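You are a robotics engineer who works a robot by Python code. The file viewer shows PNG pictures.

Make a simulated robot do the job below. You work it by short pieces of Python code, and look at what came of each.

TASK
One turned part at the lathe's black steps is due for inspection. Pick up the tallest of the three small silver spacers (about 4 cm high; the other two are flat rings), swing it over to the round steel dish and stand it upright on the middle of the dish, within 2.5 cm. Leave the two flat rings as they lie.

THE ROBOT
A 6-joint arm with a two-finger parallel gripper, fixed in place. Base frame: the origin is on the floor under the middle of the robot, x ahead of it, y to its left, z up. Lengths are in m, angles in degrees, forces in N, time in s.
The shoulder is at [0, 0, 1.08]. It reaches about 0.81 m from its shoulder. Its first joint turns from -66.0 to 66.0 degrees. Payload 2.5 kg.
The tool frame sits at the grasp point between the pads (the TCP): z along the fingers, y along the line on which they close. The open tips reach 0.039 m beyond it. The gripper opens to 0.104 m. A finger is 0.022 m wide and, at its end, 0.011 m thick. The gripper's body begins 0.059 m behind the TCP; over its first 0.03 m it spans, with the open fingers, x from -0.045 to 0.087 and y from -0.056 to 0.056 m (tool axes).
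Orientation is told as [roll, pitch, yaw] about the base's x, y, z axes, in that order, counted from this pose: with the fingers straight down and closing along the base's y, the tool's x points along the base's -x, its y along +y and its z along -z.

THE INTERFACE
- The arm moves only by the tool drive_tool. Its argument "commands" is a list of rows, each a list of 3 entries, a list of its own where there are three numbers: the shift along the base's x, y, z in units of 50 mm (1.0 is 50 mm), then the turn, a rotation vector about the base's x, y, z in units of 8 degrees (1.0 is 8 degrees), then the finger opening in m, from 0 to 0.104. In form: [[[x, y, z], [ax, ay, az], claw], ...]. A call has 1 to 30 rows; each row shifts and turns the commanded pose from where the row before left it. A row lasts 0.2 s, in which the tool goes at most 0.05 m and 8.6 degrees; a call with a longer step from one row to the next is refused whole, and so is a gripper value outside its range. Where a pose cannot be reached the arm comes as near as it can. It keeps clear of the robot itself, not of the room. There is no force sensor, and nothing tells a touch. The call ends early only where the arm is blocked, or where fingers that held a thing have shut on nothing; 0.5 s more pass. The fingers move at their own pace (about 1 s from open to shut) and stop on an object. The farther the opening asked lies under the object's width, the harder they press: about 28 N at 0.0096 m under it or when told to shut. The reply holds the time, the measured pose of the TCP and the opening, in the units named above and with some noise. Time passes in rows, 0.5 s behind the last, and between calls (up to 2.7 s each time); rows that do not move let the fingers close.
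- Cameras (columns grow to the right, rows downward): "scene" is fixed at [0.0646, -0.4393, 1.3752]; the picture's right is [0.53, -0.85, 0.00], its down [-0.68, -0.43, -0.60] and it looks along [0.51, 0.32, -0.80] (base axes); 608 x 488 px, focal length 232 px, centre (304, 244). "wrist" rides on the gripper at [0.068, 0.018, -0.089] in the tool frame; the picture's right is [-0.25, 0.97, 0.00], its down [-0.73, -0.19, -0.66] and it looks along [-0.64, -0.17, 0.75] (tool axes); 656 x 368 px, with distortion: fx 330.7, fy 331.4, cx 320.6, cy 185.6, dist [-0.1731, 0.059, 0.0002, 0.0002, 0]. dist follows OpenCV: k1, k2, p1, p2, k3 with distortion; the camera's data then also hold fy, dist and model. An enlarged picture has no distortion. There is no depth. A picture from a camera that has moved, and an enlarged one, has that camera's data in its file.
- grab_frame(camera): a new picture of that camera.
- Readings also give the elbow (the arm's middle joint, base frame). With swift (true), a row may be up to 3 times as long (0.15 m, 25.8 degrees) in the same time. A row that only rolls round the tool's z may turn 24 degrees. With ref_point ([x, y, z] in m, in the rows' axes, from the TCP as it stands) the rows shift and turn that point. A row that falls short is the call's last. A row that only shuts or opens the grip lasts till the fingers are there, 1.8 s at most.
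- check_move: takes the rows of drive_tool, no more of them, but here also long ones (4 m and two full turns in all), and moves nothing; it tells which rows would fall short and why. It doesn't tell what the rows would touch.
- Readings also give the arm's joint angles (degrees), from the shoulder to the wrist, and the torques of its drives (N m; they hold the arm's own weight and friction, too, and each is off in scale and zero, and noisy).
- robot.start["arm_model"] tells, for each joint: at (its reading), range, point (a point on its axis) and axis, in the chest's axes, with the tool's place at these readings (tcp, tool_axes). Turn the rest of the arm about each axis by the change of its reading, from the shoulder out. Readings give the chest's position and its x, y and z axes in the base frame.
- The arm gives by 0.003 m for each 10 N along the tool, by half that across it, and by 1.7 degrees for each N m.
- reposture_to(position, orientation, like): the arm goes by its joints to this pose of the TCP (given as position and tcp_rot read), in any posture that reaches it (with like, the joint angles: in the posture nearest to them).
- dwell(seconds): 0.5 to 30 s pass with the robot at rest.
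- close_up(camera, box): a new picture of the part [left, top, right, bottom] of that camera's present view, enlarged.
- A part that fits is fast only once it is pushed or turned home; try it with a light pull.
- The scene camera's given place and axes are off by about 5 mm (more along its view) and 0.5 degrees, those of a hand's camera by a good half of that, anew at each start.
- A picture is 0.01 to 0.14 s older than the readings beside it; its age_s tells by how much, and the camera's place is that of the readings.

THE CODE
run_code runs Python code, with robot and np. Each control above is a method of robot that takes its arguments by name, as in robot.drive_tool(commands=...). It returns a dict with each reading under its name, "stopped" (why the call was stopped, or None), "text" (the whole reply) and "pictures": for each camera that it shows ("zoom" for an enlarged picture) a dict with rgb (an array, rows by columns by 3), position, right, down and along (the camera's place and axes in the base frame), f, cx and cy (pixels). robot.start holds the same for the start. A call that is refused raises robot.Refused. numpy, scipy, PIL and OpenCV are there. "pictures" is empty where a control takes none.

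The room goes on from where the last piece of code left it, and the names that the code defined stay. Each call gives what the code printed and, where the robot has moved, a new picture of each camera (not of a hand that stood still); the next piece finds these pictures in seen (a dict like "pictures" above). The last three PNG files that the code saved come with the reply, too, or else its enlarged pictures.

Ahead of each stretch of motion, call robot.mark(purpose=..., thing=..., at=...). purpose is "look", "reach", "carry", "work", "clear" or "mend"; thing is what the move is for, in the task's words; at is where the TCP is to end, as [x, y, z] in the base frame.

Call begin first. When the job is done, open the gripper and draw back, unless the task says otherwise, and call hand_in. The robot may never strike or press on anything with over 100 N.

Request:
begin()

```text
The code runs in /workdir/runs/start0.
t: 0.0
position: [0.3273, 0.0447, 0.8474]
tcp_rot: [0.1, 0.0, 0.2]
gripper_width: 0.104
joint angles: [-7.5, 41.1, 0.0, 124.9, -3.6, 16.2, 2.9]
joint torques: [0.63, -8.8, -0.35, -0.79, -0.15, 0.12, -0.09]
elbow: [0.2352, 0.0297, 1.3101]
chest position: [0.0005, 0.0007, 1.0798]
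chest axes: [[1.0, 0.0004, 0.0], [-0.0004, 1.0, 0.0], [0.0, 0.0, 1.0]]
at 0 s; pictures: scene, wrist
```

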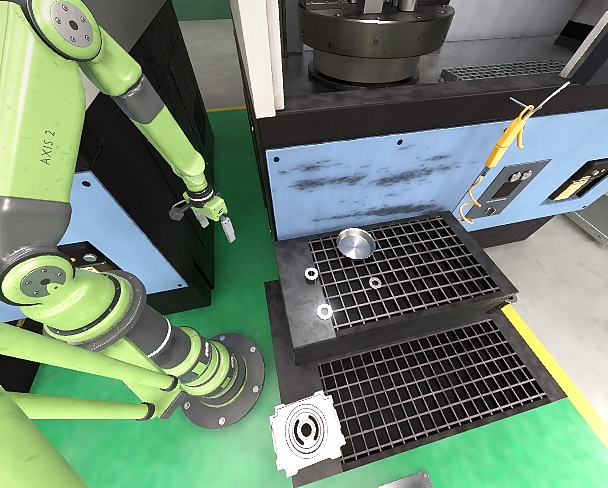

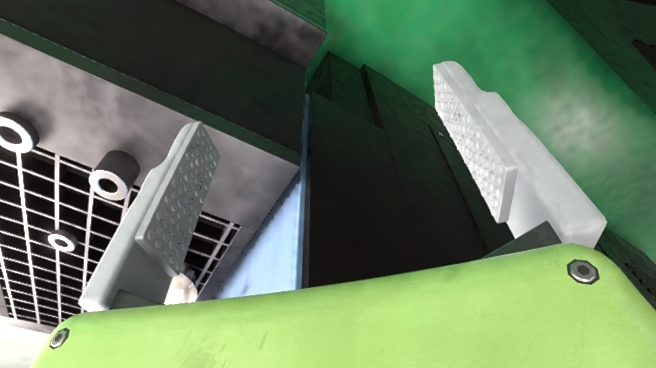

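```python
print(robot.start.keys())
print(robot.start['text'])
print(robot.start['arm_model'])
for k,v in robot.start['pictures'].items():
    print(k,{a:b for a,b in v.items() if a!='rgb'})
z1=robot.close_up(camera='scene',box=[290,215,410,325])
print({a:b for a,b in z1['pictures']['zoom'].items() if a!='rgb'}, z1['pictures']['zoom']['rgb'].shape)
z2=robot.close_up(camera='wrist',box=[0,90,240,320])
print({a:b for a,b in z2['pictures']['zoom'].items() if a!='rgb'}, z2['pictures']['zoom']['rgb'].shape)
```

```text
dict_keys(['stopped', 'text', 't', 'position', 'tcp_rot', 'gripper_width', 'joint angles', 'joint torques', 'elbow', 'chest position', 'chest axes', 'pictures', 'arm_model'])
t: 0.0
position: [0.3273, 0.0447, 0.8474]
tcp_rot: [0.1, 0.0, 0.2]
gripper_width: 0.104
joint angles: [-7.5, 41.1, 0.0, 124.9, -3.6, 16.2, 2.9]
joint torques: [0.63, -8.8, -0.35, -0.79, -0.15, 0.12, -0.09]
elbow: [0.2352, 0.0297, 1.3101]
chest position: [0.0005, 0.0007, 1.0798]
chest axes: [[1.0, 0.0004, 0.0], [-0.0004, 1.0, 0.0], [0.0, 0.0, 1.0]]
{'at': [-7.51, 41.11, 0.0, 124.86, -3.62, 16.22, 2.95], 'range': [[-64.0, 64.0], [-84.0, 118.0], [0.0, 0.0], [2.0, 147.0], [-164.0, 164.0], [-164.0, 164.0], [-172.0, 172.0]], 'point': [[0.0, 0.0, -0.115], [0.0, 0.0, 0.0], [0.0645, 0.0085, 0.0746], [0.2355, 0.031, 0.2307], [0.2826, 0.0372, 0.1535], [0.3268, 0.0431, -0.0246], [0.3268, 0.0432, -0.0886]], 'axis': [[0.0, 0.0, -1.0], [-0.1306, 0.9914, 0.0], [0.0, 0.0, 0.0], [-0.1306, 0.9914, 0.0], [0.2405, 0.0317, -0.9701], [-0.0453, 0.8657, -0.4985], [-0.0001, 0.0019, -1.0]], 'slides': [False, False, False, False, False, False, False], 'tcp': [0.3268, 0.0435, -0.2331], 'tool_axes': [[-1.0, -0.0007, 0.0001], [-0.0007, 1.0, 0.0019], [-0.0001, 0.0019, -1.0]]}
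scene {'position': array([ 0.0646, -0.4393,  1.3752]), 'right': array([ 0.5341, -0.8454,  0.    ]), 'down': array([-0.6766, -0.4275, -0.5996]), 'along': array([ 0.5069,  0.3203, -0.8003]), 'f': 231.8, 'cx': 304.0, 'cy': 244.0, 'age_s': 0.056}
wrist {'position': array([0.2586, 0.0609, 0.9388]), 'right': array([0.2509, 0.968 , 0.0014]), 'down': array([ 0.7303, -0.1903,  0.6561]), 'along': array([ 0.6354, -0.1636, -0.7547]), 'f': 330.7, 'cx': 320.6, 'cy': 185.6, 'fy': 331.4, 'dist': array([-0.1731,  0.059 ,  0.0002,  0.0002,  0.    ]), 'model': 'radial', 'age_s': 0.054}
{'position': array([ 0.0646, -0.4393,  1.3752]), 'right': array([ 0.5341, -0.8454,  0.    ]), 'down': array([-0.6766, -0.4275, -0.5996]), 'along': array([ 0.5069,  0.3203, -0.8003]), 'f': 1028.4, 'cx': 99.9, 'cy': 128.7, 'age_s': 0.056} (488, 608, 3)
{'position': array([0.2586, 0.0609, 0.9388]), 'right': array([0.2509, 0.968 , 0.0014]), 'down': array([ 0.7303, -0.1903,  0.6561]), 'along': array([ 0.6354, -0.1636, -0.7547]), 'f': 469.2, 'cx': 546.4, 'cy': 155.0, 'age_s': 0.054} (373, 656, 3)
at 0 s; pictures: 002_zoom.png, 003_zoom.png
```

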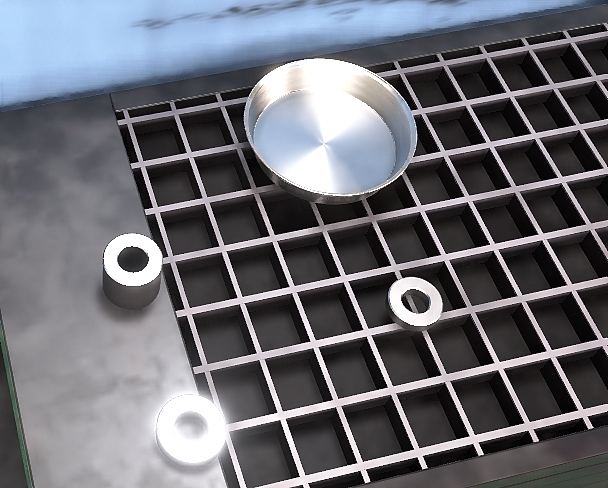

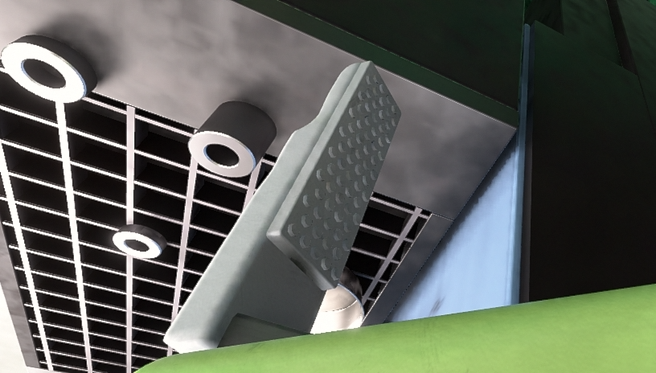

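```python
from PIL import Image
import cv2
def ray(p,u,v):
    if 'dist' in p:
        K=np.array([[p['f'],0,p['cx']],[0,p['fy'],p['cy']],[0,0,1]])
        x,y=cv2.undistortPoints(np.array([[[u,v]]],float),K,np.array(p['dist']))[0,0]
    else:
        x,y=(u-p['cx'])/p['f'],(v-p['cy'])/p['f']
    d=p['along']+x*p['right']+y*p['down']
    return np.array(p['position']),d/np.linalg.norm(d)
def tri(*rs):
    A=np.zeros((3,3));b=np.zeros(3)
    for o,d in rs:
        M=np.eye(3)-np.outer(d,d);A+=M;b+=M@o
    X=np.linalg.solve(A,b)
    return X,[float(np.linalg.norm(np.cross(X-o,d))) for o,d in rs]
def atz(r,z):
    o,d=r;return o+d*(z-o[2])/d[2]
def proj(p,X):
    X=np.atleast_2d(X)-p['position']
    x=X@p['right']/(X@p['along']);y=X@p['down']/(X@p['along'])
    if 'dist' in p:
        k1,k2,p1,p2,k3=p['dist'];r2=x*x+y*y;s=1+k1*r2+k2*r2**2+k3*r2**3
        xd=x*s+2*p1*x*y+p2*(r2+2*x*x);yd=y*s+p1*(r2+2*y*y)+2*p2*x*y
        return np.c_[p['cx']+p['f']*xd,p['cy']+p['fy']*yd]
    return np.c_[p['cx']+p['f']*x,p['cy']+p['f']*y]
S=z1['pictures']['zoom'];W=z2['pictures']['zoom']
for n,a,b in [('tall',(132.5,259),(221,155)),('ringA',(190,429),(43,71)),('ringB',(415.5,301),(136.5,244))]:
    print(n,tri(ray(S,*a),ray(W,*b)))
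a=robot.close_up(camera='scene',box=[291,257,331,291])['pictures']['zoom']
b=robot.close_up(camera='wrist',box=[70,135,160,215])['pictures']['zoom']
c=robot.close_up(camera='scene',box=[328,220,384,266])['pictures']['zoom']
for p in (a,b,c):print({k:v for k,v in p.items() if k!='rgb'})
```

```text
tall (array([ 0.42442237, -0.24389523,  0.66181423]), [0.002829045819884907, 0.0028290458198848337])
ringA (array([ 0.33841576, -0.34694549,  0.6327684 ]), [0.0025864746442718542, 0.0025864746442717202])
ringB (array([ 0.52720217, -0.44799527,  0.63069146]), [0.0015884909855568416, 0.001588490985556832])
{'position': array([ 0.0646, -0.4393,  1.3752]), 'right': array([ 0.5341, -0.8454,  0.    ]), 'down': array([-0.6766, -0.4275, -0.5996]), 'along': array([ 0.5069,  0.3203, -0.8003]), 'f': 3327.1, 'cx': 203.5, 'cy': -186.6, 'age_s': 0.056}
{'position': array([0.2586, 0.0609, 0.9388]), 'right': array([0.2509, 0.968 , 0.0014]), 'down': array([ 0.7303, -0.1903,  0.6561]), 'along': array([ 0.6354, -0.1636, -0.7547]), 'f': 1399.0, 'cx': 1268.2, 'cy': 236.3, 'age_s': 0.054}
{'position': array([ 0.0646, -0.4393,  1.3752]), 'right': array([ 0.5341, -0.8454,  0.    ]), 'down': array([-0.6766, -0.4275, -0.5996]), 'along': array([ 0.5069,  0.3203, -0.8003]), 'f': 2459.1, 'cx': -247.7, 'cy': 254.6, 'age_s': 0.056}
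at 0 s; pictures: 004_zoom.png, 005_zoom.png, 006_zoom.png
```

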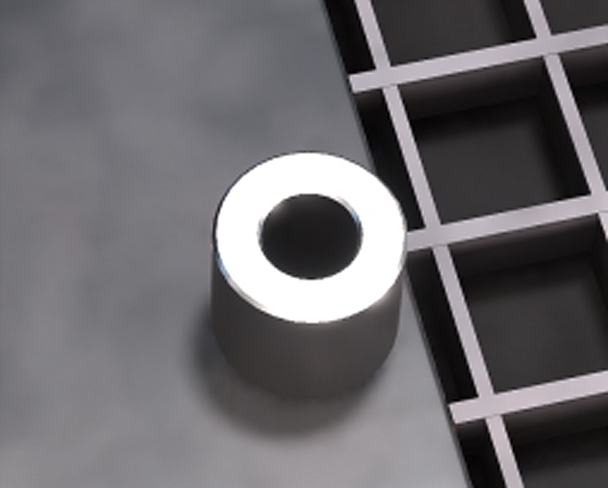

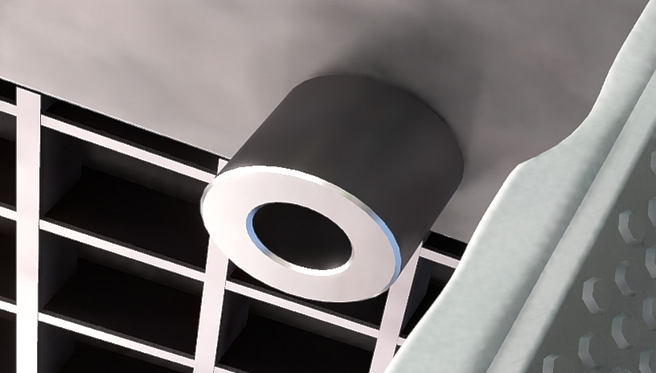

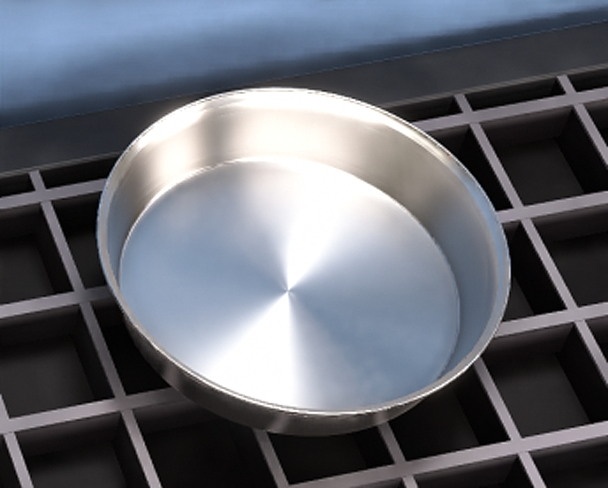

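```python
from scipy.optimize import least_squares
from scipy.spatial.transform import Rotation as Rot
def circ(p,pts,z):
    P=np.array([atz(ray(p,*q),z)[:2] for q in pts])
    r=least_squares(lambda x:np.linalg.norm(P-x[:2],axis=1)-x[2],[*P.mean(0),0.03])
    return r.x.round(4),np.abs(r.fun).max().round(4)
print(tri(ray(a,310,237),ray(b,300,237)))
for z in (0.655,0.66,0.665):
    print(z,circ(a,[(213,237),(310,152),(407,238),(310,323)],z),circ(b,[(201,205),(262,165),(401,258),(340,302),(350,194),(240,268)],z))
for z in (0.618,0.623,0.628):
    print('dish',atz(ray(c,289,291),z),circ(c,[(120,270),(255,157),(459,305),(400,205),(160,193),(440,375)],z))
for z in (0.64,0.65,0.655,0.66):
    print('rim',z,circ(c,[(97,230),(275,87),(510,270),(330,417),(170,365),(450,150)],z))
print('step corner', tri(ray(S,110,93),ray(W,455,220)))
sc=robot.start['pictures']['scene']
for q in [(275,241),(451,210),(294,347),(518,292)]:
    print(atz(ray(sc,*q),0.62))
```

```text
(array([ 0.42478174, -0.24415155,  0.66113786]), [0.0031676448611250713, 0.0031676448611250635])
0.655 (array([ 0.4246, -0.243 ,  0.024 ]), np.float64(0.0001)) (array([ 0.4323, -0.2518,  0.0244]), np.float64(0.0003))
0.66 (array([ 0.4221, -0.2443,  0.0239]), np.float64(0.0001)) (array([ 0.4293, -0.2463,  0.024 ]), np.float64(0.0003))
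0.665 (array([ 0.4196, -0.2457,  0.0237]), np.float64(0.0001)) (array([ 0.4262, -0.2407,  0.0236]), np.float64(0.0003))
dish [ 0.63864889 -0.3181527   0.618     ] (array([ 0.6394, -0.3175,  0.0642]), np.float64(0.0007))
dish [ 0.63485829 -0.31895267  0.623     ] (array([ 0.6356, -0.3183,  0.0638]), np.float64(0.0007))
dish [ 0.63106768 -0.31975264  0.628     ] (array([ 0.6318, -0.3191,  0.0634]), np.float64(0.0007))
rim 0.64 (array([ 0.6446, -0.3166,  0.0772]), np.float64(0.0006))
rim 0.65 (array([ 0.6367, -0.3182,  0.0762]), np.float64(0.0006))
rim 0.655 (array([ 0.6328, -0.3191,  0.0757]), np.float64(0.0006))
rim 0.66 (array([ 0.6288, -0.3199,  0.0751]), np.float64(0.0006))
step corner (array([ 0.58669224, -0.12113832,  0.61908935]), [0.0021621968052588075, 0.0021621968052588057])
[ 0.49229002 -0.02803546  0.62      ]
[ 1.06628442 -0.60163043  0.62      ]
[ 0.19430646 -0.32120422  0.62      ]
[ 0.76704174 -0.88754201  0.62      ]
at 0 s; pictures: none, as the robot has not moved
```

```python
am=robot.start['arm_model']
q0=np.array(am['at']);PT=np.array(am['point']);AX=np.array(am['axis']);RG=np.array(am['range'])
CH=np.array(robot.start['chest position']);CA=np.array(robot.start['chest axes']).T
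def fk(q,allp=False):
    R=np.eye(3);t=np.zeros(3);ps=[]
    for i in range(7):
        ps.append(CH+CA@(R@PT[i]+t))
        if i==2: continue
        Ri=Rot.from_rotvec(AX[i]/np.linalg.norm(AX[i])*np.radians(q[i]-q0[i])).as_matrix()
        t=R@(PT[i]-Ri@PT[i])+t;R=R@Ri
    p=CH+CA@(R@np.array(am['tcp'])+t);T=CA@R@np.array(am['tool_axes']).T
    return (p,T,ps) if allp else (p,T)
idx=[0,1,3,4,5,6]
def ik(p,T,qi):
    def f(x):
        q=np.zeros(7);q[idx]=x;pp,TT=fk(q)
        return np.r_[(pp-p),0.2*Rot.from_matrix(TT@T.T).as_rotvec()]
    r=least_squares(f,np.clip(np.array(qi,float)[idx],RG[idx,0]+.1,RG[idx,1]-.1),bounds=(RG[idx,0],RG[idx,1]),xtol=1e-12,ftol=1e-12,gtol=1e-14)
    q=np.zeros(7);q[idx]=r.x
    return q,np.linalg.norm(r.fun)
T0=np.diag([-1.,1,-1])
def Tof(rpy): return Rot.from_euler('xyz',rpy,degrees=True).as_matrix()@T0
def rpy(T): return Rot.from_matrix(T@T0.T).as_euler('xyz',degrees=True)
def Tlean(th,az,top=True):
    th,az=np.radians([th,az])
    z=np.array([np.cos(th)*np.cos(az),np.cos(th)*np.sin(az),-np.sin(th)])
    y=np.array([-np.sin(az),np.cos(az),0])*(-1 if top else 1)
    return np.c_[np.cross(y,z),y,z]
# pads in tool frame
w0=robot.start['pictures']['wrist'];P0=np.array(robot.start['position']);Ts=Tof(robot.start['tcp_rot'])
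def tool_y(p,u,v,y):
    o,d=ray(p,u,v);o=Ts.T@(o-P0);d=Ts.T@d
    return (o+d*(y-o[1])/d[1]).round(4)
for q in [(372,63),(401,110),(335,288),(279,233)]: print('pad',tool_y(W,*q,-0.052))
sp=np.array([0.427,-0.2455,0.646]);ds=np.array([0.637,-0.319,0.649])
for th in (35,38,42):
  for az in (-36,-20,-15):
    T=Tlean(th,az)
    for s in (1,-1):
        q,e=ik(sp-0.025*T[:,2],T,[30,90,0,100,s*140,50,0])
        q2,e2=ik(ds-0.025*T[:,2],T,[27,105,0,30,s*110,12,s*60])
        if e<1e-3: print(th,az,q.round(0),round(e,4),q2.round(0),round(e2,4))
g=robot.close_up(camera='scene',box=[150,165,260,255])
g2=robot.close_up(camera='scene',box=[220,60,500,300])
```

```text
pad [ 0.0129 -0.052   0.0325]
pad [-0.0057 -0.052   0.0336]
pad [-0.0072 -0.052  -0.0321]
pad [ 0.0128 -0.052  -0.0324]
35 -20 [ 36.  90.   0. 100. 144.  77. -25.] 0.0 [ 29. 111.   0.  18. 117.  10.  52.] 0.0
35 -15 [ 39.  90.   0.  99. 137.  75. -25.] 0.0 [ 31. 115.   0.  11.  83.  15.  80.] 0.0017
38 -20 [ 36.  89.   0. 101. 146.  72. -23.] 0.0 [ 29. 114.   0.  11.  58.   9. 112.] 0.0002
38 -15 [ 39.  89.   0. 100. 139.  70. -23.] 0.0 [ 31. 114.   0.  11.  65.  15.  98.] 0.0031
42 -20 [ 35.  86.   0. 101. 149.  65. -20.] 0.0 [ 29. 112.   0.  11.  32.  13. 137.] 0.0034
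42 -15 [ 38.  86.   0. 100. 142.  63. -20.] 0.0 [ 30. 112.   0.  11.  44.  17. 118.] 0.006
at 0 s; pictures: 007_zoom.png, 008_zoom.png
```

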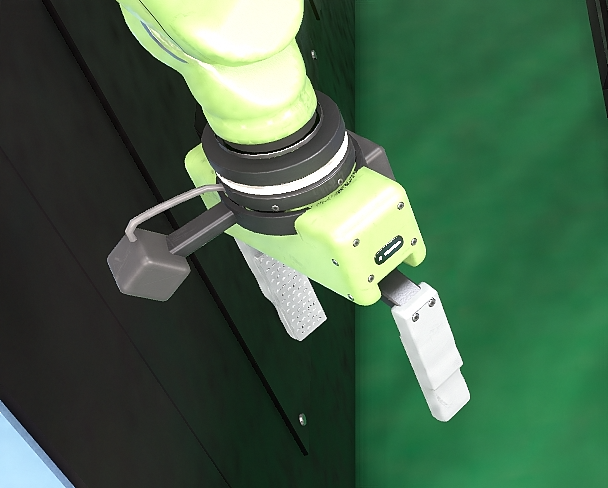

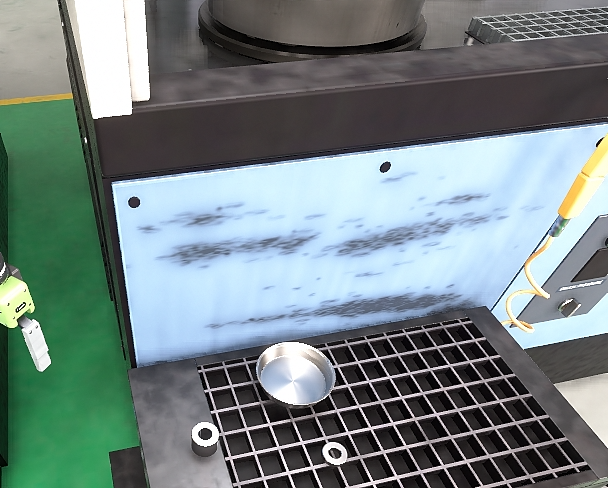

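```python
TG=Tlean(35,-21);D=0.024
grasp=sp-D*TG[:,2]
pre=grasp-0.06*TG[:,2]+[0,0,0.02]
qpre,e=ik(pre,TG,[36,85,0,110,144,77,-25]);print(qpre.round(1),e,pre,rpy(TG))
def rows_from(poses,p,T,claws):
    rows=[]
    for (pp,TT),cl in zip(poses,claws):
        rows.append([((pp-p)/0.05).tolist(),(np.degrees(Rot.from_matrix(TT@T.T).as_rotvec())/8).tolist(),float(cl)])
        p,T=pp,TT
    return rows
def prof(n,k=3):
    v=np.minimum(1,np.minimum(np.arange(1,n+1),np.arange(n,0,-1))/(k+1));return np.cumsum(v)/v.sum()
N=28
poses=[]
for s in prof(N):
    q=q0+(qpre-q0)*s;p,T=fk(q)
    T=Rot.from_matrix(T).as_matrix()
    pl=P0+(pre-P0)*s
    poses.append((pl,T))
q=q0.copy()
for p,T in poses:
    q,e=ik(p,T,q);print(p.round(3),rpy(T).round(0),q.round(0),round(e,4),(p+T@[0.068,0.018,-0.089]).round(3))
rows1=rows_from(poses,P0,Ts,[0.104]*N)
print(max(np.linalg.norm(r[1])*8 for r in rows1))
print(robot.check_move(commands=rows1)['text'])
place=ds-D*TG[:,2]
print(robot.check_move(commands=rows1+rows_from([(grasp,TG),(place,TG)],pre,TG,[.104,.104]))['text'])
```

```text
[ 38.3  82.6   0.  118.7 138.9  89.9 -32.9] 2.9377064428475453e-16 [ 0.36276148 -0.22084114  0.71418042] [  0.  55. 159.]
[0.328 0.042 0.846] [ 0.  1. -2.] [ -7.  41.   0. 124.  -3.  18.   2.] 0.0 [0.262 0.062 0.936]
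[0.328 0.037 0.843] [ 1.  3. -5.] [ -5.  42.   0. 122.  -1.  21.   1.] 0.0 [0.267 0.059 0.936]
[0.329 0.029 0.839] [  1.   6. -11.] [ -3.  44.   0. 120.   1.  26.   0.] 0.0 [0.276 0.055 0.936]
[0.331 0.018 0.834] [  2.  11. -18.] [  0.  46.   0. 116.   3.  32.  -0.] 0.0 [0.288 0.048 0.935]
[0.332 0.008 0.829] [  2.  15. -26.] [  4.  49.   0. 113.   5.  37.  -1.] 0.0 [0.3   0.039 0.933]
[ 0.334 -0.003  0.823] [  3.  19. -33.] [  7.  51.   0. 110.   7.  42.  -1.] 0.0 [0.312 0.028 0.93 ]
[ 0.335 -0.014  0.818] [  3.  23. -40.] [ 11.  53.   0. 107.   9.  47.  -1.] 0.0 [0.323 0.015 0.927]
[ 0.337 -0.024  0.813] [  2.  27. -48.] [ 14.  56.   0. 104.  11.  52.  -0.] 0.0 [0.334 0.    0.924]
[ 0.338 -0.035  0.807] [  2.  31. -56.] [ 18.  58.   0. 102.  13.  55.   0.] 0.0 [ 0.343 -0.016  0.919]
[ 0.339 -0.046  0.802] [  1.  34. -64.] [ 22.  60.   0. 100.  15.  58.   1.] 0.0 [ 0.352 -0.033  0.914]
[ 0.341 -0.056  0.797] [  0.  38. -72.] [25. 62.  0. 99. 18. 61.  1.] 0.0 [ 0.358 -0.052  0.909]
[ 0.342 -0.067  0.791] [ -1.  41. -81.] [29. 64.  0. 98. 22. 63.  1.] 0.0 [ 0.363 -0.07   0.903]
[ 0.344 -0.077  0.786] [ -3.  44. -90.] [32. 66.  0. 97. 26. 64.  2.] 0.0 [ 0.366 -0.089  0.897]
[ 0.345 -0.088  0.781] [ -4.  46. -99.] [35. 68.  0. 97. 31. 65.  2.] 0.0 [ 0.367 -0.107  0.89 ]
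[ 0.346 -0.099  0.775] [  -6.   48. -109.] [39. 69.  0. 98. 36. 65.  1.] 0.0 [ 0.366 -0.125  0.884]
[ 0.348 -0.109  0.77 ] [  -7.   50. -118.] [41. 70.  0. 99. 43. 64.  0.] 0.0 [ 0.363 -0.142  0.878]
[ 0.349 -0.12   0.765] [  -9.   51. -128.] [ 44.  72.   0. 101.  50.  64.  -1.] 0.0 [ 0.36  -0.158  0.871]
[ 0.351 -0.131  0.759] [ -10.   52. -137.] [ 46.  73.   0. 103.  58.  63.  -4.] 0.0 [ 0.355 -0.172  0.865]
[ 0.352 -0.141  0.754] [ -11.   53. -147.] [ 48.  74.   0. 105.  66.  63.  -7.] 0.0 [ 0.35  -0.185  0.859]
[ 0.354 -0.152  0.749] [ -12.   54. -156.] [ 50.  75.   0. 108.  76.  64. -12.] 0.0 [ 0.344 -0.196  0.853]
[ 0.355 -0.162  0.743] [ -12.   54. -164.] [ 50.  76.   0. 111.  86.  66. -17.] 0.0 [ 0.338 -0.204  0.848]
[ 0.356 -0.173  0.738] [ -11.   54. -172.] [ 50.  77.   0. 113.  95.  69. -22.] 0.0 [ 0.333 -0.212  0.842]
[ 0.358 -0.184  0.733] [ -10.   54. -180.] [ 49.  78.   0. 115. 105.  73. -27.] 0.0 [ 0.329 -0.217  0.837]
[ 0.359 -0.194  0.728] [ -8.  55. 174.] [ 47.  79.   0. 117. 114.  78. -31.] 0.0 [ 0.326 -0.221  0.833]
[ 0.361 -0.205  0.722] [ -5.  55. 167.] [ 44.  81.   0. 119. 123.  84. -33.] 0.0 [ 0.324 -0.223  0.828]
[ 0.362 -0.213  0.718] [ -3.  55. 163.] [ 42.  82.   0. 119. 131.  87. -33.] 0.0 [ 0.324 -0.225  0.824]
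[ 0.362 -0.218  0.716] [ -1.  55. 160.] [ 39.  82.   0. 119. 136.  89. -33.] 0.0 [ 0.324 -0.225  0.822]
[ 0.363 -0.221  0.714] [ -0.  55. 159.] [ 38.  83.   0. 119. 139.  90. -33.] 0.0 [ 0.325 -0.225  0.821]
8.594674151712644
every row is in reach
every row is in reach
at 0 s; pictures: scene, wrist
```

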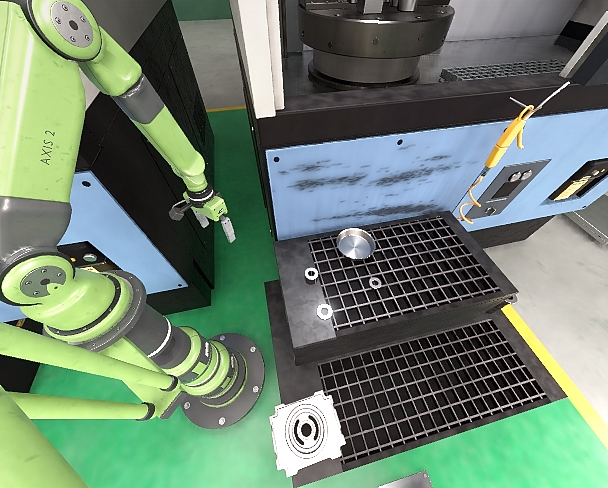

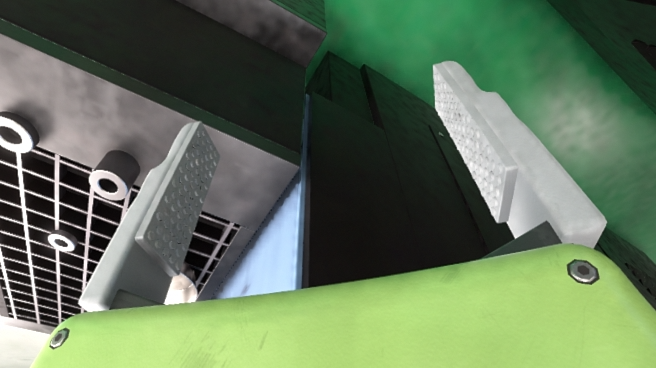

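```python
from scipy.spatial.transform import Slerp
def report(poses):
    q=q0.copy();qs=[q];L=0;A=0;pp,TT=P0,Ts;cl=[]
    for p,T in poses:
        q,e=ik(p,T,q);qs.append(q);L+=np.linalg.norm(p-pp);A+=np.degrees(Rot.from_matrix(T@TT.T).magnitude());pp,TT=p,T
        pts=np.array([p+T@v for v in ([0,.065,.039],[0,-.065,.039],[.105,.03,-.09],[0,.07,-.07],[0,-.07,-.07])])
        cl.append(np.linalg.norm(pts[:,:2]-[0.49,-0.028],axis=1).min())
    qs=np.array(qs);print('len',round(L,3),'turn',round(A),'joint travel',np.abs(np.diff(qs,axis=0)).sum(0).round(),'max step',np.abs(np.diff(qs,axis=0)).max(0).round(),'end',q.round(),round(e,4),'corner clr',round(min(cl),3))
    return qs
report(poses)
pj=[fk(q0+(qpre-q0)*s) for s in prof(28)];report(pj)
sl=Slerp([0,1],Rot.from_matrix([Ts,TG]))
ps=[(P0+(pre-P0)*s,sl(min(s,1)).as_matrix()) for s in prof(23)];qs=report(ps);print(qs.round())
print(robot.check_move(commands=rows_from(ps,P0,Ts,[.104]*23))['text'])
```

```text
len 0.299 turn 214 joint travel [ 70.  41.   0.  49. 143.  76.  42.] max step [ 4.  2.  0.  3. 10.  6.  5.] end [ 38.  83.   0. 119. 139.  90. -33.] 0.0 corner clr 0.075
len 0.474 turn 214 joint travel [ 46.  41.   0.   6. 143.  74.  36.] max step [2. 2. 0. 0. 6. 3. 1.] end [ 38.  83.   0. 119. 139.  90. -33.] 0.0 corner clr 0.041
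len 0.299 turn 161 joint travel [ 23.  35.   0.  25. 160.  66. 114.] max step [ 3.  3.  0.  3. 14.  7.  9.] end [  16.   76.    0.  113. -164.   62.  -31.] 0.0968 corner clr 0.105
[[  -8.   41.    0.  125.   -4.   16.    3.]
 [  -8.   41.    0.  125.   -7.   17.    5.]
 [  -8.   42.    0.  124.  -15.   17.    8.]
 [  -8.   43.    0.  124.  -25.   18.   12.]
 [  -8.   45.    0.  123.  -39.   19.   18.]
 [  -8.   46.    0.  123.  -53.   20.   24.]
 [  -8.   48.    0.  123.  -67.   22.   30.]
 [  -7.   50.    0.  124.  -81.   24.   35.]
 [  -7.   52.    0.  124.  -94.   27.   39.]
 [  -6.   54.    0.  125. -106.   31.   42.]
 [  -6.   56.    0.  126. -118.   36.   43.]
 [  -4.   58.    0.  127. -128.   42.   43.]
 [  -3.   61.    0.  128. -138.   48.   40.]
 [  -1.   64.    0.  129. -147.   55.   37.]
 [   2.   67.    0.  129. -156.   62.   31.]
 [   5.   69.    0.  129. -164.   70.   24.]
 [   6.   71.    0.  127. -164.   71.   15.]
 [   7.   73.    0.  125. -164.   72.    7.]
 [   8.   74.    0.  122. -164.   72.   -2.]
 [  10.   75.    0.  120. -164.   71.  -10.]
 [  12.   76.    0.  117. -164.   69.  -18.]
 [  14.   76.    0.  115. -164.   66.  -24.]
 [  15.   76.    0.  114. -164.   64.  -29.]
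 [  16.   76.    0.  113. -164.   62.  -31.]]
would fall short: row 16, 17, 18, 19, 20, 21, 22 (row 16: joint 4 at its end (1 is at the shoulder); short by 0.015 m and 8.0 degrees; another posture of the arm reaches the last pose)
at 0 s; pictures: scene, wrist
```

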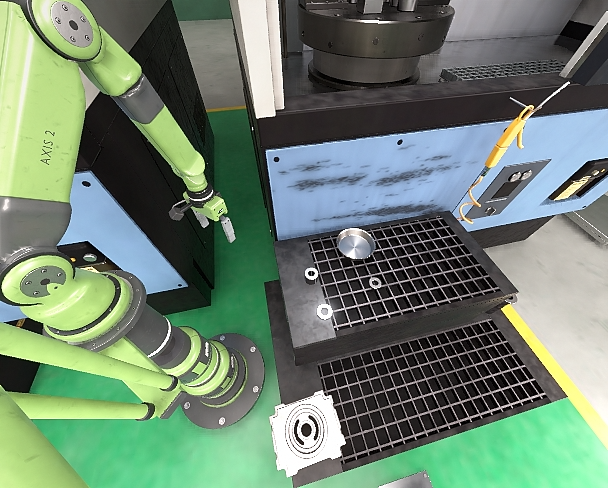

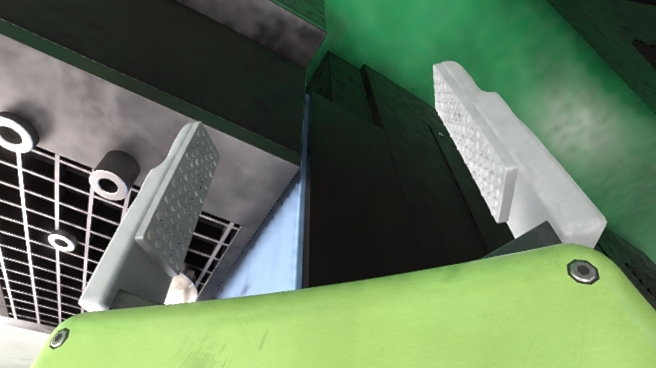

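```python
rv=Rot.from_matrix(TG@Ts.T).as_rotvec();an=np.linalg.norm(rv);rvl=rv/an*(an-2*np.pi)
N=27
pl=[(P0+(pre-P0)*s,Rot.from_rotvec(rvl*s).as_matrix()@Ts) for s in prof(N)];qs=report(pl);print(qs.round()[::2])
rows1=rows_from(pl,P0,Ts,[.088]*N)
print(max(np.linalg.norm(r[1])*8 for r in rows1))
print(robot.check_move(commands=rows1)['text'])
# rest of the job in the model
q=qs[-1]
way=[pre,grasp,grasp+[0,0,.06],place+[0,0,.055],place]
for A_,B_ in zip(way[:-1],way[1:]):
    for s in (.25,.5,.75,1):
        q,e=ik(A_+(B_-A_)*s,TG,q);print((A_+(B_-A_)*s).round(3),q.round(),round(e,4))
```

```text
len 0.299 turn 199 joint travel [ 56.  41.   0.  14. 143.  82. 139.] max step [ 4.  2.  0.  1. 24.  5. 21.] end [ 38.  83.   0. 119. 139.  90. -33.] 0.0 corner clr 0.078
[[ -8.  41.   0. 125.  -4.  16.   3.]
 [ -4.  42.   0. 126.  10.  14.  -7.]
 [  3.  43.   0. 127.  51.  13. -41.]
 [ 11.  46.   0. 128.  83.  19. -70.]
 [ 19.  50.   0. 129.  96.  28. -81.]
 [ 26.  54.   0. 129. 102.  38. -84.]
 [ 32.  59.   0. 129. 105.  47. -84.]
 [ 37.  64.   0. 128. 107.  57. -82.]
 [ 41.  69.   0. 127. 109.  66. -79.]
 [ 43.  73.   0. 126. 112.  75. -73.]
 [ 43.  77.   0. 124. 116.  83. -66.]
 [ 42.  80.   0. 123. 122.  88. -56.]
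 [ 40.  82.   0. 121. 131.  91. -44.]
 [ 39.  82.   0. 119. 137.  90. -35.]]
8.280646207967143
every row is in reach
[ 0.374 -0.225  0.701] [ 38.  84.   0. 114. 141.  87. -31.] 0.0
[ 0.386 -0.23   0.687] [ 37.  86.   0. 110. 142.  84. -29.] 0.0
[ 0.397 -0.234  0.673] [ 36.  88.   0. 105. 144.  81. -27.] 0.0
[ 0.409 -0.238  0.66 ] [ 36.  90.   0. 100. 145.  77. -25.] 0.0
[ 0.409 -0.238  0.675] [ 36.  88.   0. 103. 145.  78. -25.] 0.0
[ 0.409 -0.238  0.69 ] [ 36.  85.   0. 106. 145.  78. -25.] 0.0
[ 0.409 -0.238  0.705] [ 36.  83.   0. 108. 145.  78. -25.] 0.0
[ 0.409 -0.238  0.72 ] [ 36.  80.   0. 111. 145.  77. -25.] 0.0
[ 0.461 -0.257  0.719] [ 33.  80.   0.  99. 151.  64. -17.] 0.0
[ 0.514 -0.275  0.719] [ 31.  82.   0.  86. 155.  50. -10.] 0.0
[ 0.566 -0.294  0.718] [ 30.  87.   0.  69. 157.  36.  -2.] 0.0
[ 0.619 -0.312  0.718] [ 29.  95.   0.  44. 151.  18.  15.] 0.0
[ 0.619 -0.312  0.704] [ 29.  98.   0.  40. 150.  17.  17.] 0.0
[ 0.619 -0.312  0.69 ] [ 29. 101.   0.  35. 147.  15.  20.] 0.0
[ 0.619 -0.312  0.677] [ 29. 106.   0.  29. 142.  13.  27.] 0.0
[ 0.619 -0.312  0.663] [ 29. 112.   0.  16. 116.   8.  55.] 0.0
at 0 s; pictures: scene, wrist
```

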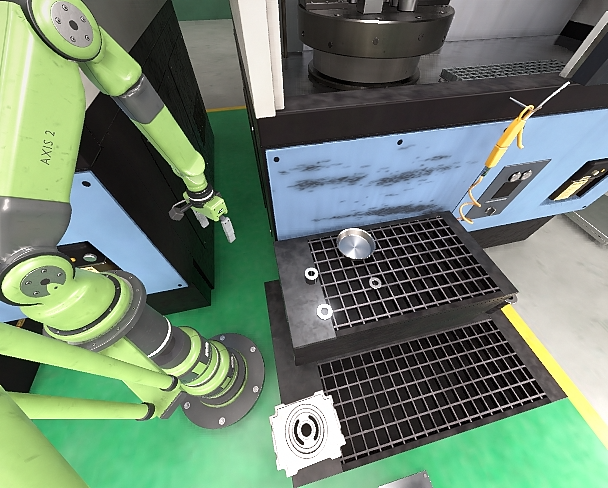

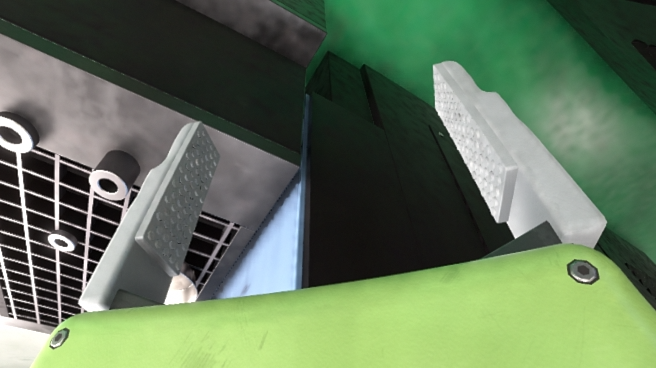

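```python
N=28;pb=[]
for s in prof(N):
    Ta=Rot.from_rotvec(rvl*s).as_matrix()@Ts;Tb=fk(q0+(qpre-q0)*s)[1]
    pb.append((P0+(pre-P0)*s,Slerp([0,1],Rot.from_matrix([Ta,Tb]))(0.45).as_matrix()))
qs=report(pb)
rows1=rows_from(pb,P0,Ts,[.088]*N)
ck=robot.check_move(commands=rows1)['text'];print(ck)
assert 'every row is in reach' in ck and np.abs(qs[-1]-qpre).max()<1
robot.mark(purpose='reach',thing='tallest silver spacer',at=grasp.round(4).tolist())
r1=robot.drive_tool(commands=rows1);print(r1['text'],r1['stopped'])
cmd=pre.copy()
```

```text
len 0.299 turn 202 joint travel [ 63.  41.   0.  14. 143.  74.  59.] max step [4. 2. 0. 1. 8. 5. 5.] end [ 38.  83.   0. 119. 139.  90. -33.] 0.0 corner clr 0.079
every row is in reach
t: 6.1
position: [0.362, -0.2213, 0.7143]
tcp_rot: [-0.2, 55.1, 158.7]
gripper_width: 0.0879
joint angles: [38.4, 82.7, 0.0, 118.6, 138.7, 90.2, -32.9]
joint torques: [0.94, -9.7, -0.28, 1.33, -0.33, 0.86, -0.14]
elbow: [0.259, -0.206, 1.0953]
joints allow a turn about the tool's z of: [200.0, -140.0]
chest position: [0.0005, 0.0007, 1.0798]
chest axes: [[1.0, 0.0, 0.0], [0.0, 1.0, 0.0], [0.0, 0.0, 1.0]] None
at 6 s; pictures: scene, wrist
```

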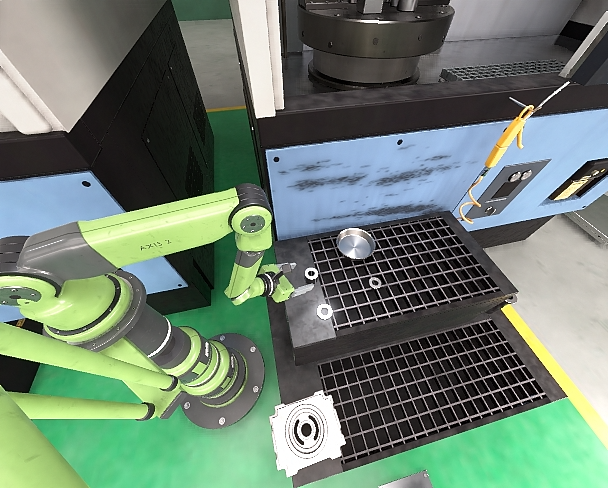

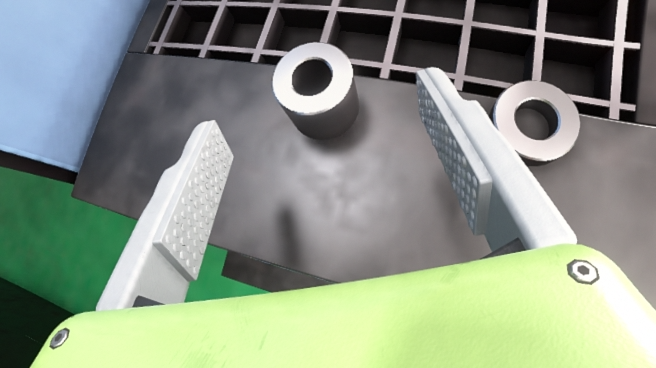

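```python
w1=seen['wrist'];s1=seen['scene']
d1=robot.close_up(camera='wrist',box=[245,30,385,150])['pictures']['zoom']
e1=robot.close_up(camera='scene',box=[255,245,345,325])['pictures']['zoom']
print({k:v for k,v in d1.items() if k!='rgb'})
print(tri(ray(w1,312,77),ray(b,300,237)),tri(ray(w1,312,77),ray(b,300,237),ray(a,310,237)))
print('corner',tri(ray(w1,73,197),ray(W,516,128)))
print('ringA',tri(ray(w1,537,119),ray(W,43,71)))
```

```text
{'position': array([ 0.3244, -0.227 ,  0.8231]), 'right': array([-0.4833, -0.8498, -0.2102]), 'down': array([-0.8226,  0.523 , -0.2229]), 'along': array([ 0.2993,  0.0652, -0.9519]), 'f': 968.6, 'cx': 345.3, 'cy': 477.2, 'age_s': 0.028}
(array([ 0.42840444, -0.24255083,  0.66504537]), [0.001982223523762126, 0.001982223523762038]) (array([ 0.42632465, -0.24347258,  0.66321916]), [0.004790217478555891, 0.0008927577659387821, 0.005593500486841539])
corner (array([ 0.49309278, -0.02612241,  0.62045821]), [0.0021739523335516245, 0.0021739523335514255])
ringA (array([ 0.34449558, -0.34390722,  0.6354575 ]), [0.004208583805740203, 0.004208583805740162])
at 6 s; pictures: 019_zoom.png, 020_zoom.png
```

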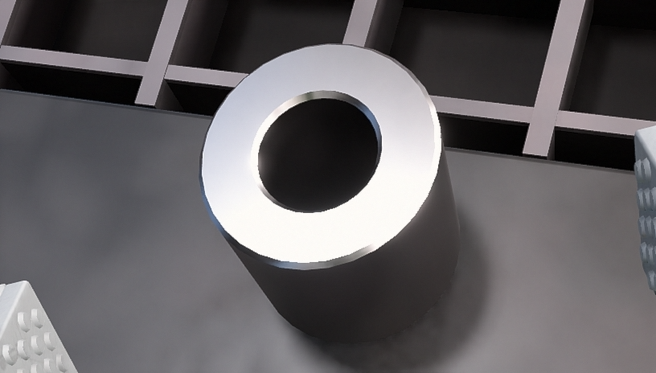

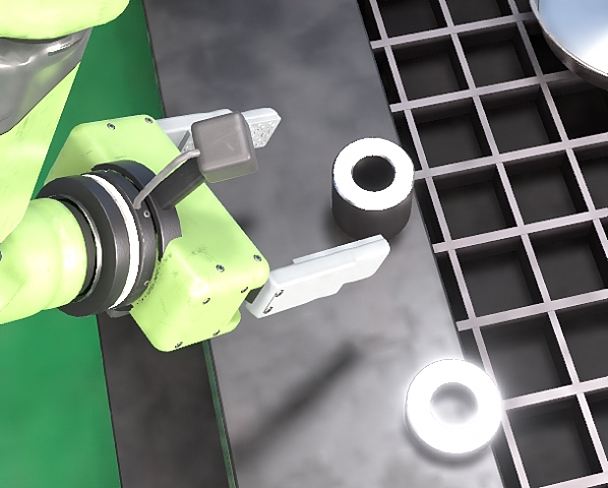

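```python
for z in (0.658,0.661,0.664):
    print(z,circ(d1,[(200,170),(335,43),(441,135),(305,268),(225,233),(412,70),(400,233),(245,78)],z))
fl=robot.close_up(camera='wrist',box=[120,110,260,290])['pictures']['zoom']
fr=robot.close_up(camera='wrist',box=[400,55,520,245])['pictures']['zoom']
fs=robot.close_up(camera='scene',box=[274,255,322,297])['pictures']['zoom']
```

```text
0.658 (array([ 0.4359, -0.2434,  0.0243]), np.float64(0.0004))
0.661 (array([ 0.4339, -0.2431,  0.0239]), np.float64(0.0003))
0.664 (array([ 0.4318, -0.2428,  0.0234]), np.float64(0.0003))
at 6 s; pictures: 021_zoom.png, 022_zoom.png, 023_zoom.png
```

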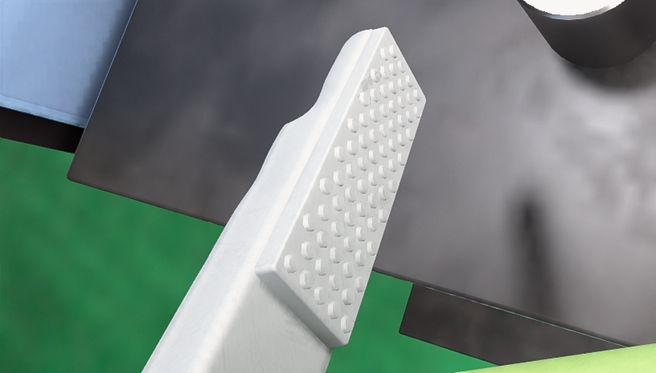

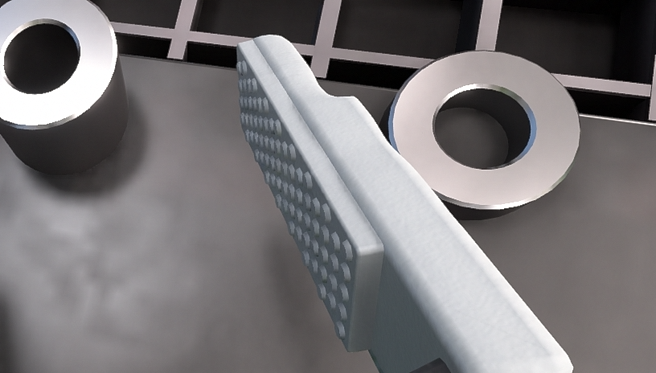

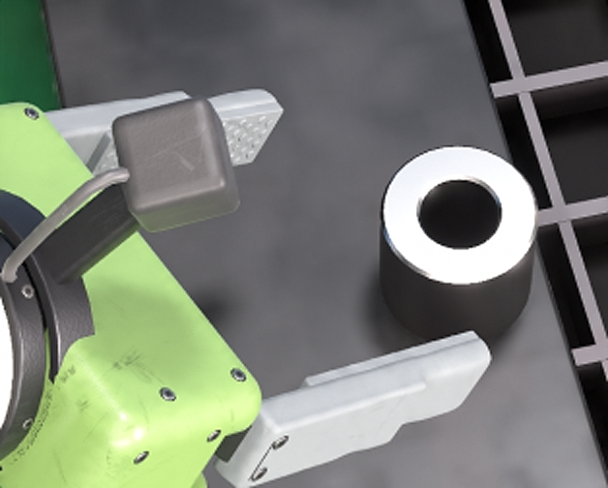

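```python
P1=np.array(r1['position']);T1=Tof(r1['tcp_rot'])
def corr(p,x,kind,T=None):
    q=dict(p)
    if kind=='s': dp=x[0:3];R=Rot.from_rotvec(x[3:6]).as_matrix()
    else: dp=T@x[6:9];R=Rot.from_rotvec(T@x[9:12]).as_matrix()
    q['position']=p['position']+dp
    for k in('right','down','along'):q[k]=R@p[k]
    return q
# tool points: (sx, side, tip?) 
toolobs=[(fl,'w',P1,T1,.088,[(1,-1,1,387,27),(-1,-1,1,426,99),(1,-1,0,273,269),(-1,-1,0,349,344)]),
(fr,'w',P1,T1,.088,[(1,1,1,238,44),(-1,1,1,240,122),(1,1,0,359,250),(-1,1,0,348,351)]),
(W,'w',P0,Ts,.104,[(1,-1,1,372,62),(-1,-1,1,401,110),(1,-1,0,279,233),(-1,-1,0,335,288)]),
(fs,'s',P1,T1,.088,[(1,-1,1,283,109),(-1,-1,1,252,161),(1,1,1,472,331),(1,1,0,304,378)]),
(g['pictures']['zoom'],'s',P0,Ts,.104,[(-1,1,1,327,318),(1,1,1,299,342)])]
G2=g2['pictures']['zoom']
ptobs=[[(fl,'w',T1,67,179),(W,'w',Ts,516,128),(G2,'s',None,128,369)],
[(S,'s',None,190,429),(W,'w',Ts,43,71),(w1,'w',T1,537,119)],
[(S,'s',None,415.5,301),(W,'w',Ts,136.5,244)],
[(a,'s',None,349,76),(d1,'w',T1,135,103)],
[(a,'s',None,450,404),(d1,'w',T1,523,152),(b,'w',Ts,40,94)],
[(a,'s',None,454,421),(d1,'w',T1,547,156),(b,'w',Ts,16,87)],
[(S,'s',None,110,93),(W,'w',Ts,455,220)]]
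circobs=[[(a,'s',None,[(213,237),(310,152),(407,238),(310,323)]),(b,'w',Ts,[(201,205),(262,165),(401,258),(340,302),(350,194),(240,268)]),(d1,'w',T1,[(200,170),(335,43),(441,135),(305,268),(225,233),(412,70),(400,233),(245,78)])]]
circ0=[[.43,-.244,.66,.024]]
def err(p,X,u,v): return (proj(p,X)[0]-[u,v])/p['f']*((X-p['position'])@p['along'])
def res(x):
    r=[x[0:3]/.006,x[3:6]/np.radians(.5),x[6:9]/.003,x[9:12]/np.radians(.3),[(x[12]-.010)/.001,(x[13]-.037)/.003,(x[14]+.03)/.01,x[15]/.001]]
    for p,k,P,T,w,ob in toolobs:
        pc=corr(p,x,k,T)
        for sx,sy,tp,u,v in ob:
            r.append(err(pc,P+T@[sx*x[12],sy*(w/2+x[15]),x[13] if tp else x[14]],u,v)/.001)
    o=16
    for ob in ptobs:
        for p,k,T,u,v in ob: r.append(err(corr(p,x,k,T),x[o:o+3],u,v)/.0015)
        o+=3
    for ob in circobs:
        for p,k,T,pts in ob:
            pc=corr(p,x,k,T)
            r.append([(np.linalg.norm(atz(ray(pc,*q),x[o+2])[:2]-x[o:o+2])-x[o+3])/.0015 for q in pts])
        o+=4
    return np.concatenate(r)
def solve():
    x0=np.r_[np.zeros(12),.01,.037,-.03,0,np.concatenate([tri(*[ray(p,u,v) for p,k,T,u,v in ob])[0] for ob in ptobs]),np.concatenate(circ0)]
    s=least_squares(res,x0,x_scale=.001);x=s.x;sd=np.sqrt(np.diag(np.linalg.inv(s.jac.T@s.jac)))
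    print('rms',np.sqrt(np.mean(s.fun**2)));print(x[:3].round(4),np.degrees(x[3:6]).round(2),x[6:9].round(4),np.degrees(x[9:12]).round(2),x[12:16].round(4))
    n=16+3*len(ptobs);print(x[16:n].reshape(-1,3).round(4));print(x[n:].round(4),sd[n:].round(4));return x
X=solve()
cc=corr(c,X,'s')
for z in (.62,.623,.626):print(atz(ray(cc,289,291),z))
```

```text
rms 2.4150865726606003
[ 0.0034  0.0021 -0.0014] [ 0.57  0.03 -0.79] [-0.0022 -0.0011 -0.0052] [-0.82 -0.03 -0.68] [ 0.0101  0.0325 -0.0361 -0.0001]
[[ 0.4977 -0.0201  0.6156]
 [ 0.3442 -0.3427  0.6327]
 [ 0.5352 -0.4446  0.6254]
 [ 0.4904 -0.2162  0.6284]
 [ 0.3983 -0.2844  0.6561]
 [ 0.3946 -0.2874  0.6567]
 [ 0.5971 -0.1169  0.6162]]
[ 0.4303 -0.242   0.6611  0.024 ] [0.0015 0.0007 0.002  0.0004]
[ 0.64137202 -0.31680032  0.62      ]
[ 0.63909008 -0.31727935  0.623     ]
[ 0.63680813 -0.31775838  0.626     ]
at 6 s; pictures: none, as the robot has not moved
```

```python
ptobs[4]=ptobs[4][:2];ptobs[5]=ptobs[5][:2]
ptobs.append([(S,'s',None,194,370),(b,'w',Ts,28,90)])
X=solve()
cc=corr(c,X,'s')
for z in (.62,.623,.626):print(atz(ray(cc,289,291),z))
print(res(X).round(1))
```

```text
rms 0.4167269954614899
[0.0048 0.0009 0.0042] [ 0.05 -0.06 -0.32] [-0.0004  0.0007 -0.0018] [-0.36 -0.34  0.01] [ 0.0104  0.0377 -0.0318  0.0009]
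[[ 0.4961 -0.0235  0.6197]
 [ 0.3439 -0.3462  0.6321]
 [ 0.5335 -0.4493  0.6296]
 [ 0.4982 -0.2166  0.6215]
 [ 0.4289 -0.2871  0.6192]
 [ 0.4246 -0.2906  0.6203]
 [ 0.5959 -0.1209  0.6178]
 [ 0.3913 -0.3243  0.6198]]
[ 0.4309 -0.2438  0.6609  0.0239] [0.0015 0.0007 0.002  0.0004]
[ 0.64696891 -0.31924099  0.62      ]
[ 0.64468694 -0.31971173  0.623     ]
[ 0.64240497 -0.32018248  0.626     ]
[ 0.8  0.2  0.7  0.1 -0.1 -0.6 -0.1  0.2 -0.6 -1.2 -1.1  0.   0.4  0.2
 -0.2  0.9 -0.3  0.3 -0.4  0.1 -0.2  0.1 -1.   0.2 -0.4  0.   0.4  1.1
 -0.1  0.2  0.2 -0.   0.4 -1.5  0.7 -0.2  0.2 -0.5  0.2 -0.3  0.1  0.4
  0.2 -0.  -0.2 -0.3 -0.1 -0.1 -0.9  0.3  0.6 -0.8 -0.4 -0.1  0.4  0.4
  0.2  1.1  0.1 -0.2  0.3  0.3  0.7  0.6 -0.2  0.4  0.2  0.4 -0.  -0.1
  0.1  0.   0.1 -0.2  0.1  0.2  0.  -0.   0.   0.   0.  -0.1 -0.  -0.1
 -0.   0.1  0.   0.1  0.2 -0.1 -0.2  0.3 -0.3 -0.1  0.3  0.2 -0.2  0.2
 -0.  -0.1 -0.1 -0.1 -0.2  0.   0.2 -0.1]
at 6 s; pictures: none, as the robot has not moved
```

```python
D=0.026;sp=np.array([0.431,-0.2438,0.647]);grasp=sp-D*TG[:,2]
def line(A_,B_,n,k=2): return [(A_+(B_-A_)*s,TG) for s in prof(n,k)]
rows=rows_from(line(cmd,grasp,6),cmd,TG,[.088]*3+[.08,.075,.07])+[[[0,0,0],[0,0,0],0.0]]
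robot.mark(purpose='reach',thing='tallest silver spacer',at=grasp.round(4).tolist())
r2=robot.drive_tool(commands=rows);print(grasp,r2['text'],r2['stopped']);cmd=grasp.copy()
robot.close_up(camera='scene',box=[275,245,345,305]);
```

```text
[ 0.41111665 -0.2361675   0.66191299] t: 9.0
position: [0.4109, -0.2367, 0.6629]
tcp_rot: [-0.6, 55.2, 158.6]
gripper_width: 0.0003
joint angles: [35.1, 90.0, 0.0, 100.8, 145.3, 77.5, -24.4]
joint torques: [0.68, -10.62, -0.28, 0.15, -0.17, 0.88, -0.11]
elbow: [0.2673, -0.1921, 1.0521]
joints allow a turn about the tool's z of: [190.0, -140.0]
chest position: [0.0005, 0.0007, 1.0798]
chest axes: [[1.0, 0.0, 0.0], [0.0, 1.0, 0.0], [0.0, 0.0, 1.0]] None
at 9 s; pictures: scene, wrist, 025_zoom.png
```

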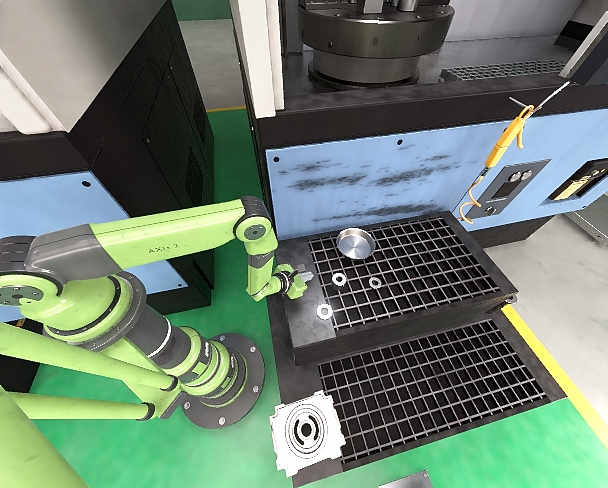

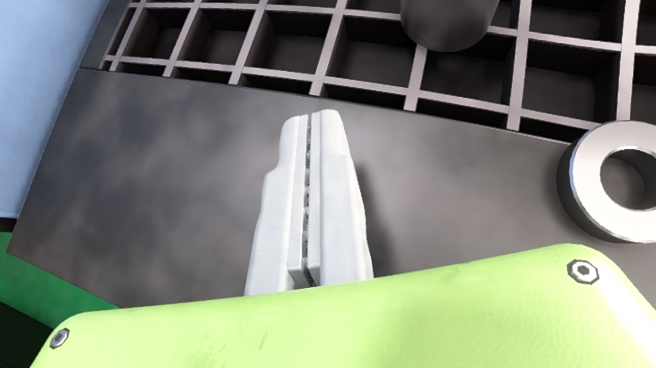

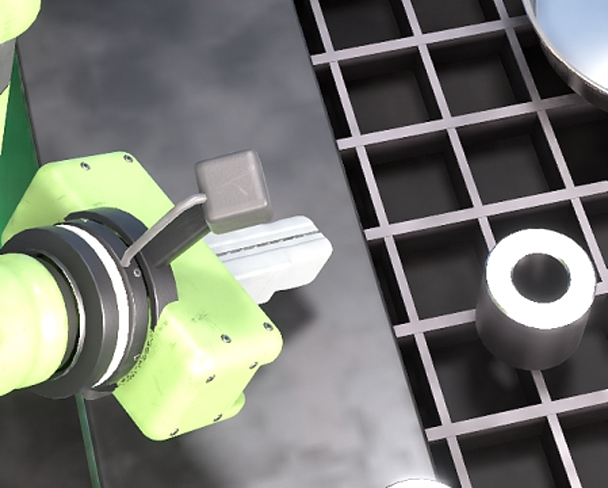

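```python
P2=np.array(r2['position']);T2=Tof(r2['tcp_rot']);w2=seen['wrist'];s2=seen['scene']
h1=robot.close_up(camera='wrist',box=[220,95,400,305])['pictures']['zoom']
h2=robot.close_up(camera='scene',box=[280,255,328,297])['pictures']['zoom']
h3=robot.close_up(camera='scene',box=[319,263,359,297])['pictures']['zoom']
print(proj(corr(h2,X,'s'),[[.4309,-.2438,.6609]]), proj(corr(h2,X,'s'),[P2+T2@[.0104,0,z] for z in (.0377,.03,.02)]))
print(proj(corr(h1,X,'w',T2),[P2+T2@[.0104,0,z] for z in (.0377,.03,.02,-.0318,-.04)]))
```

```text
[[390.6959291  212.83582225]] [[430.36464912 204.74624388]
 [414.92710793 208.47779259]
 [394.55197568 213.40285141]]
[[329.50249763   1.30545986]
 [329.09445959  16.14290115]
 [328.50840981  37.45336312]
 [323.84559084 207.00692204]
 [322.69395778 248.8836247 ]]
at 9 s; pictures: 027_zoom.png, 028_zoom.png, 029_zoom.png
```

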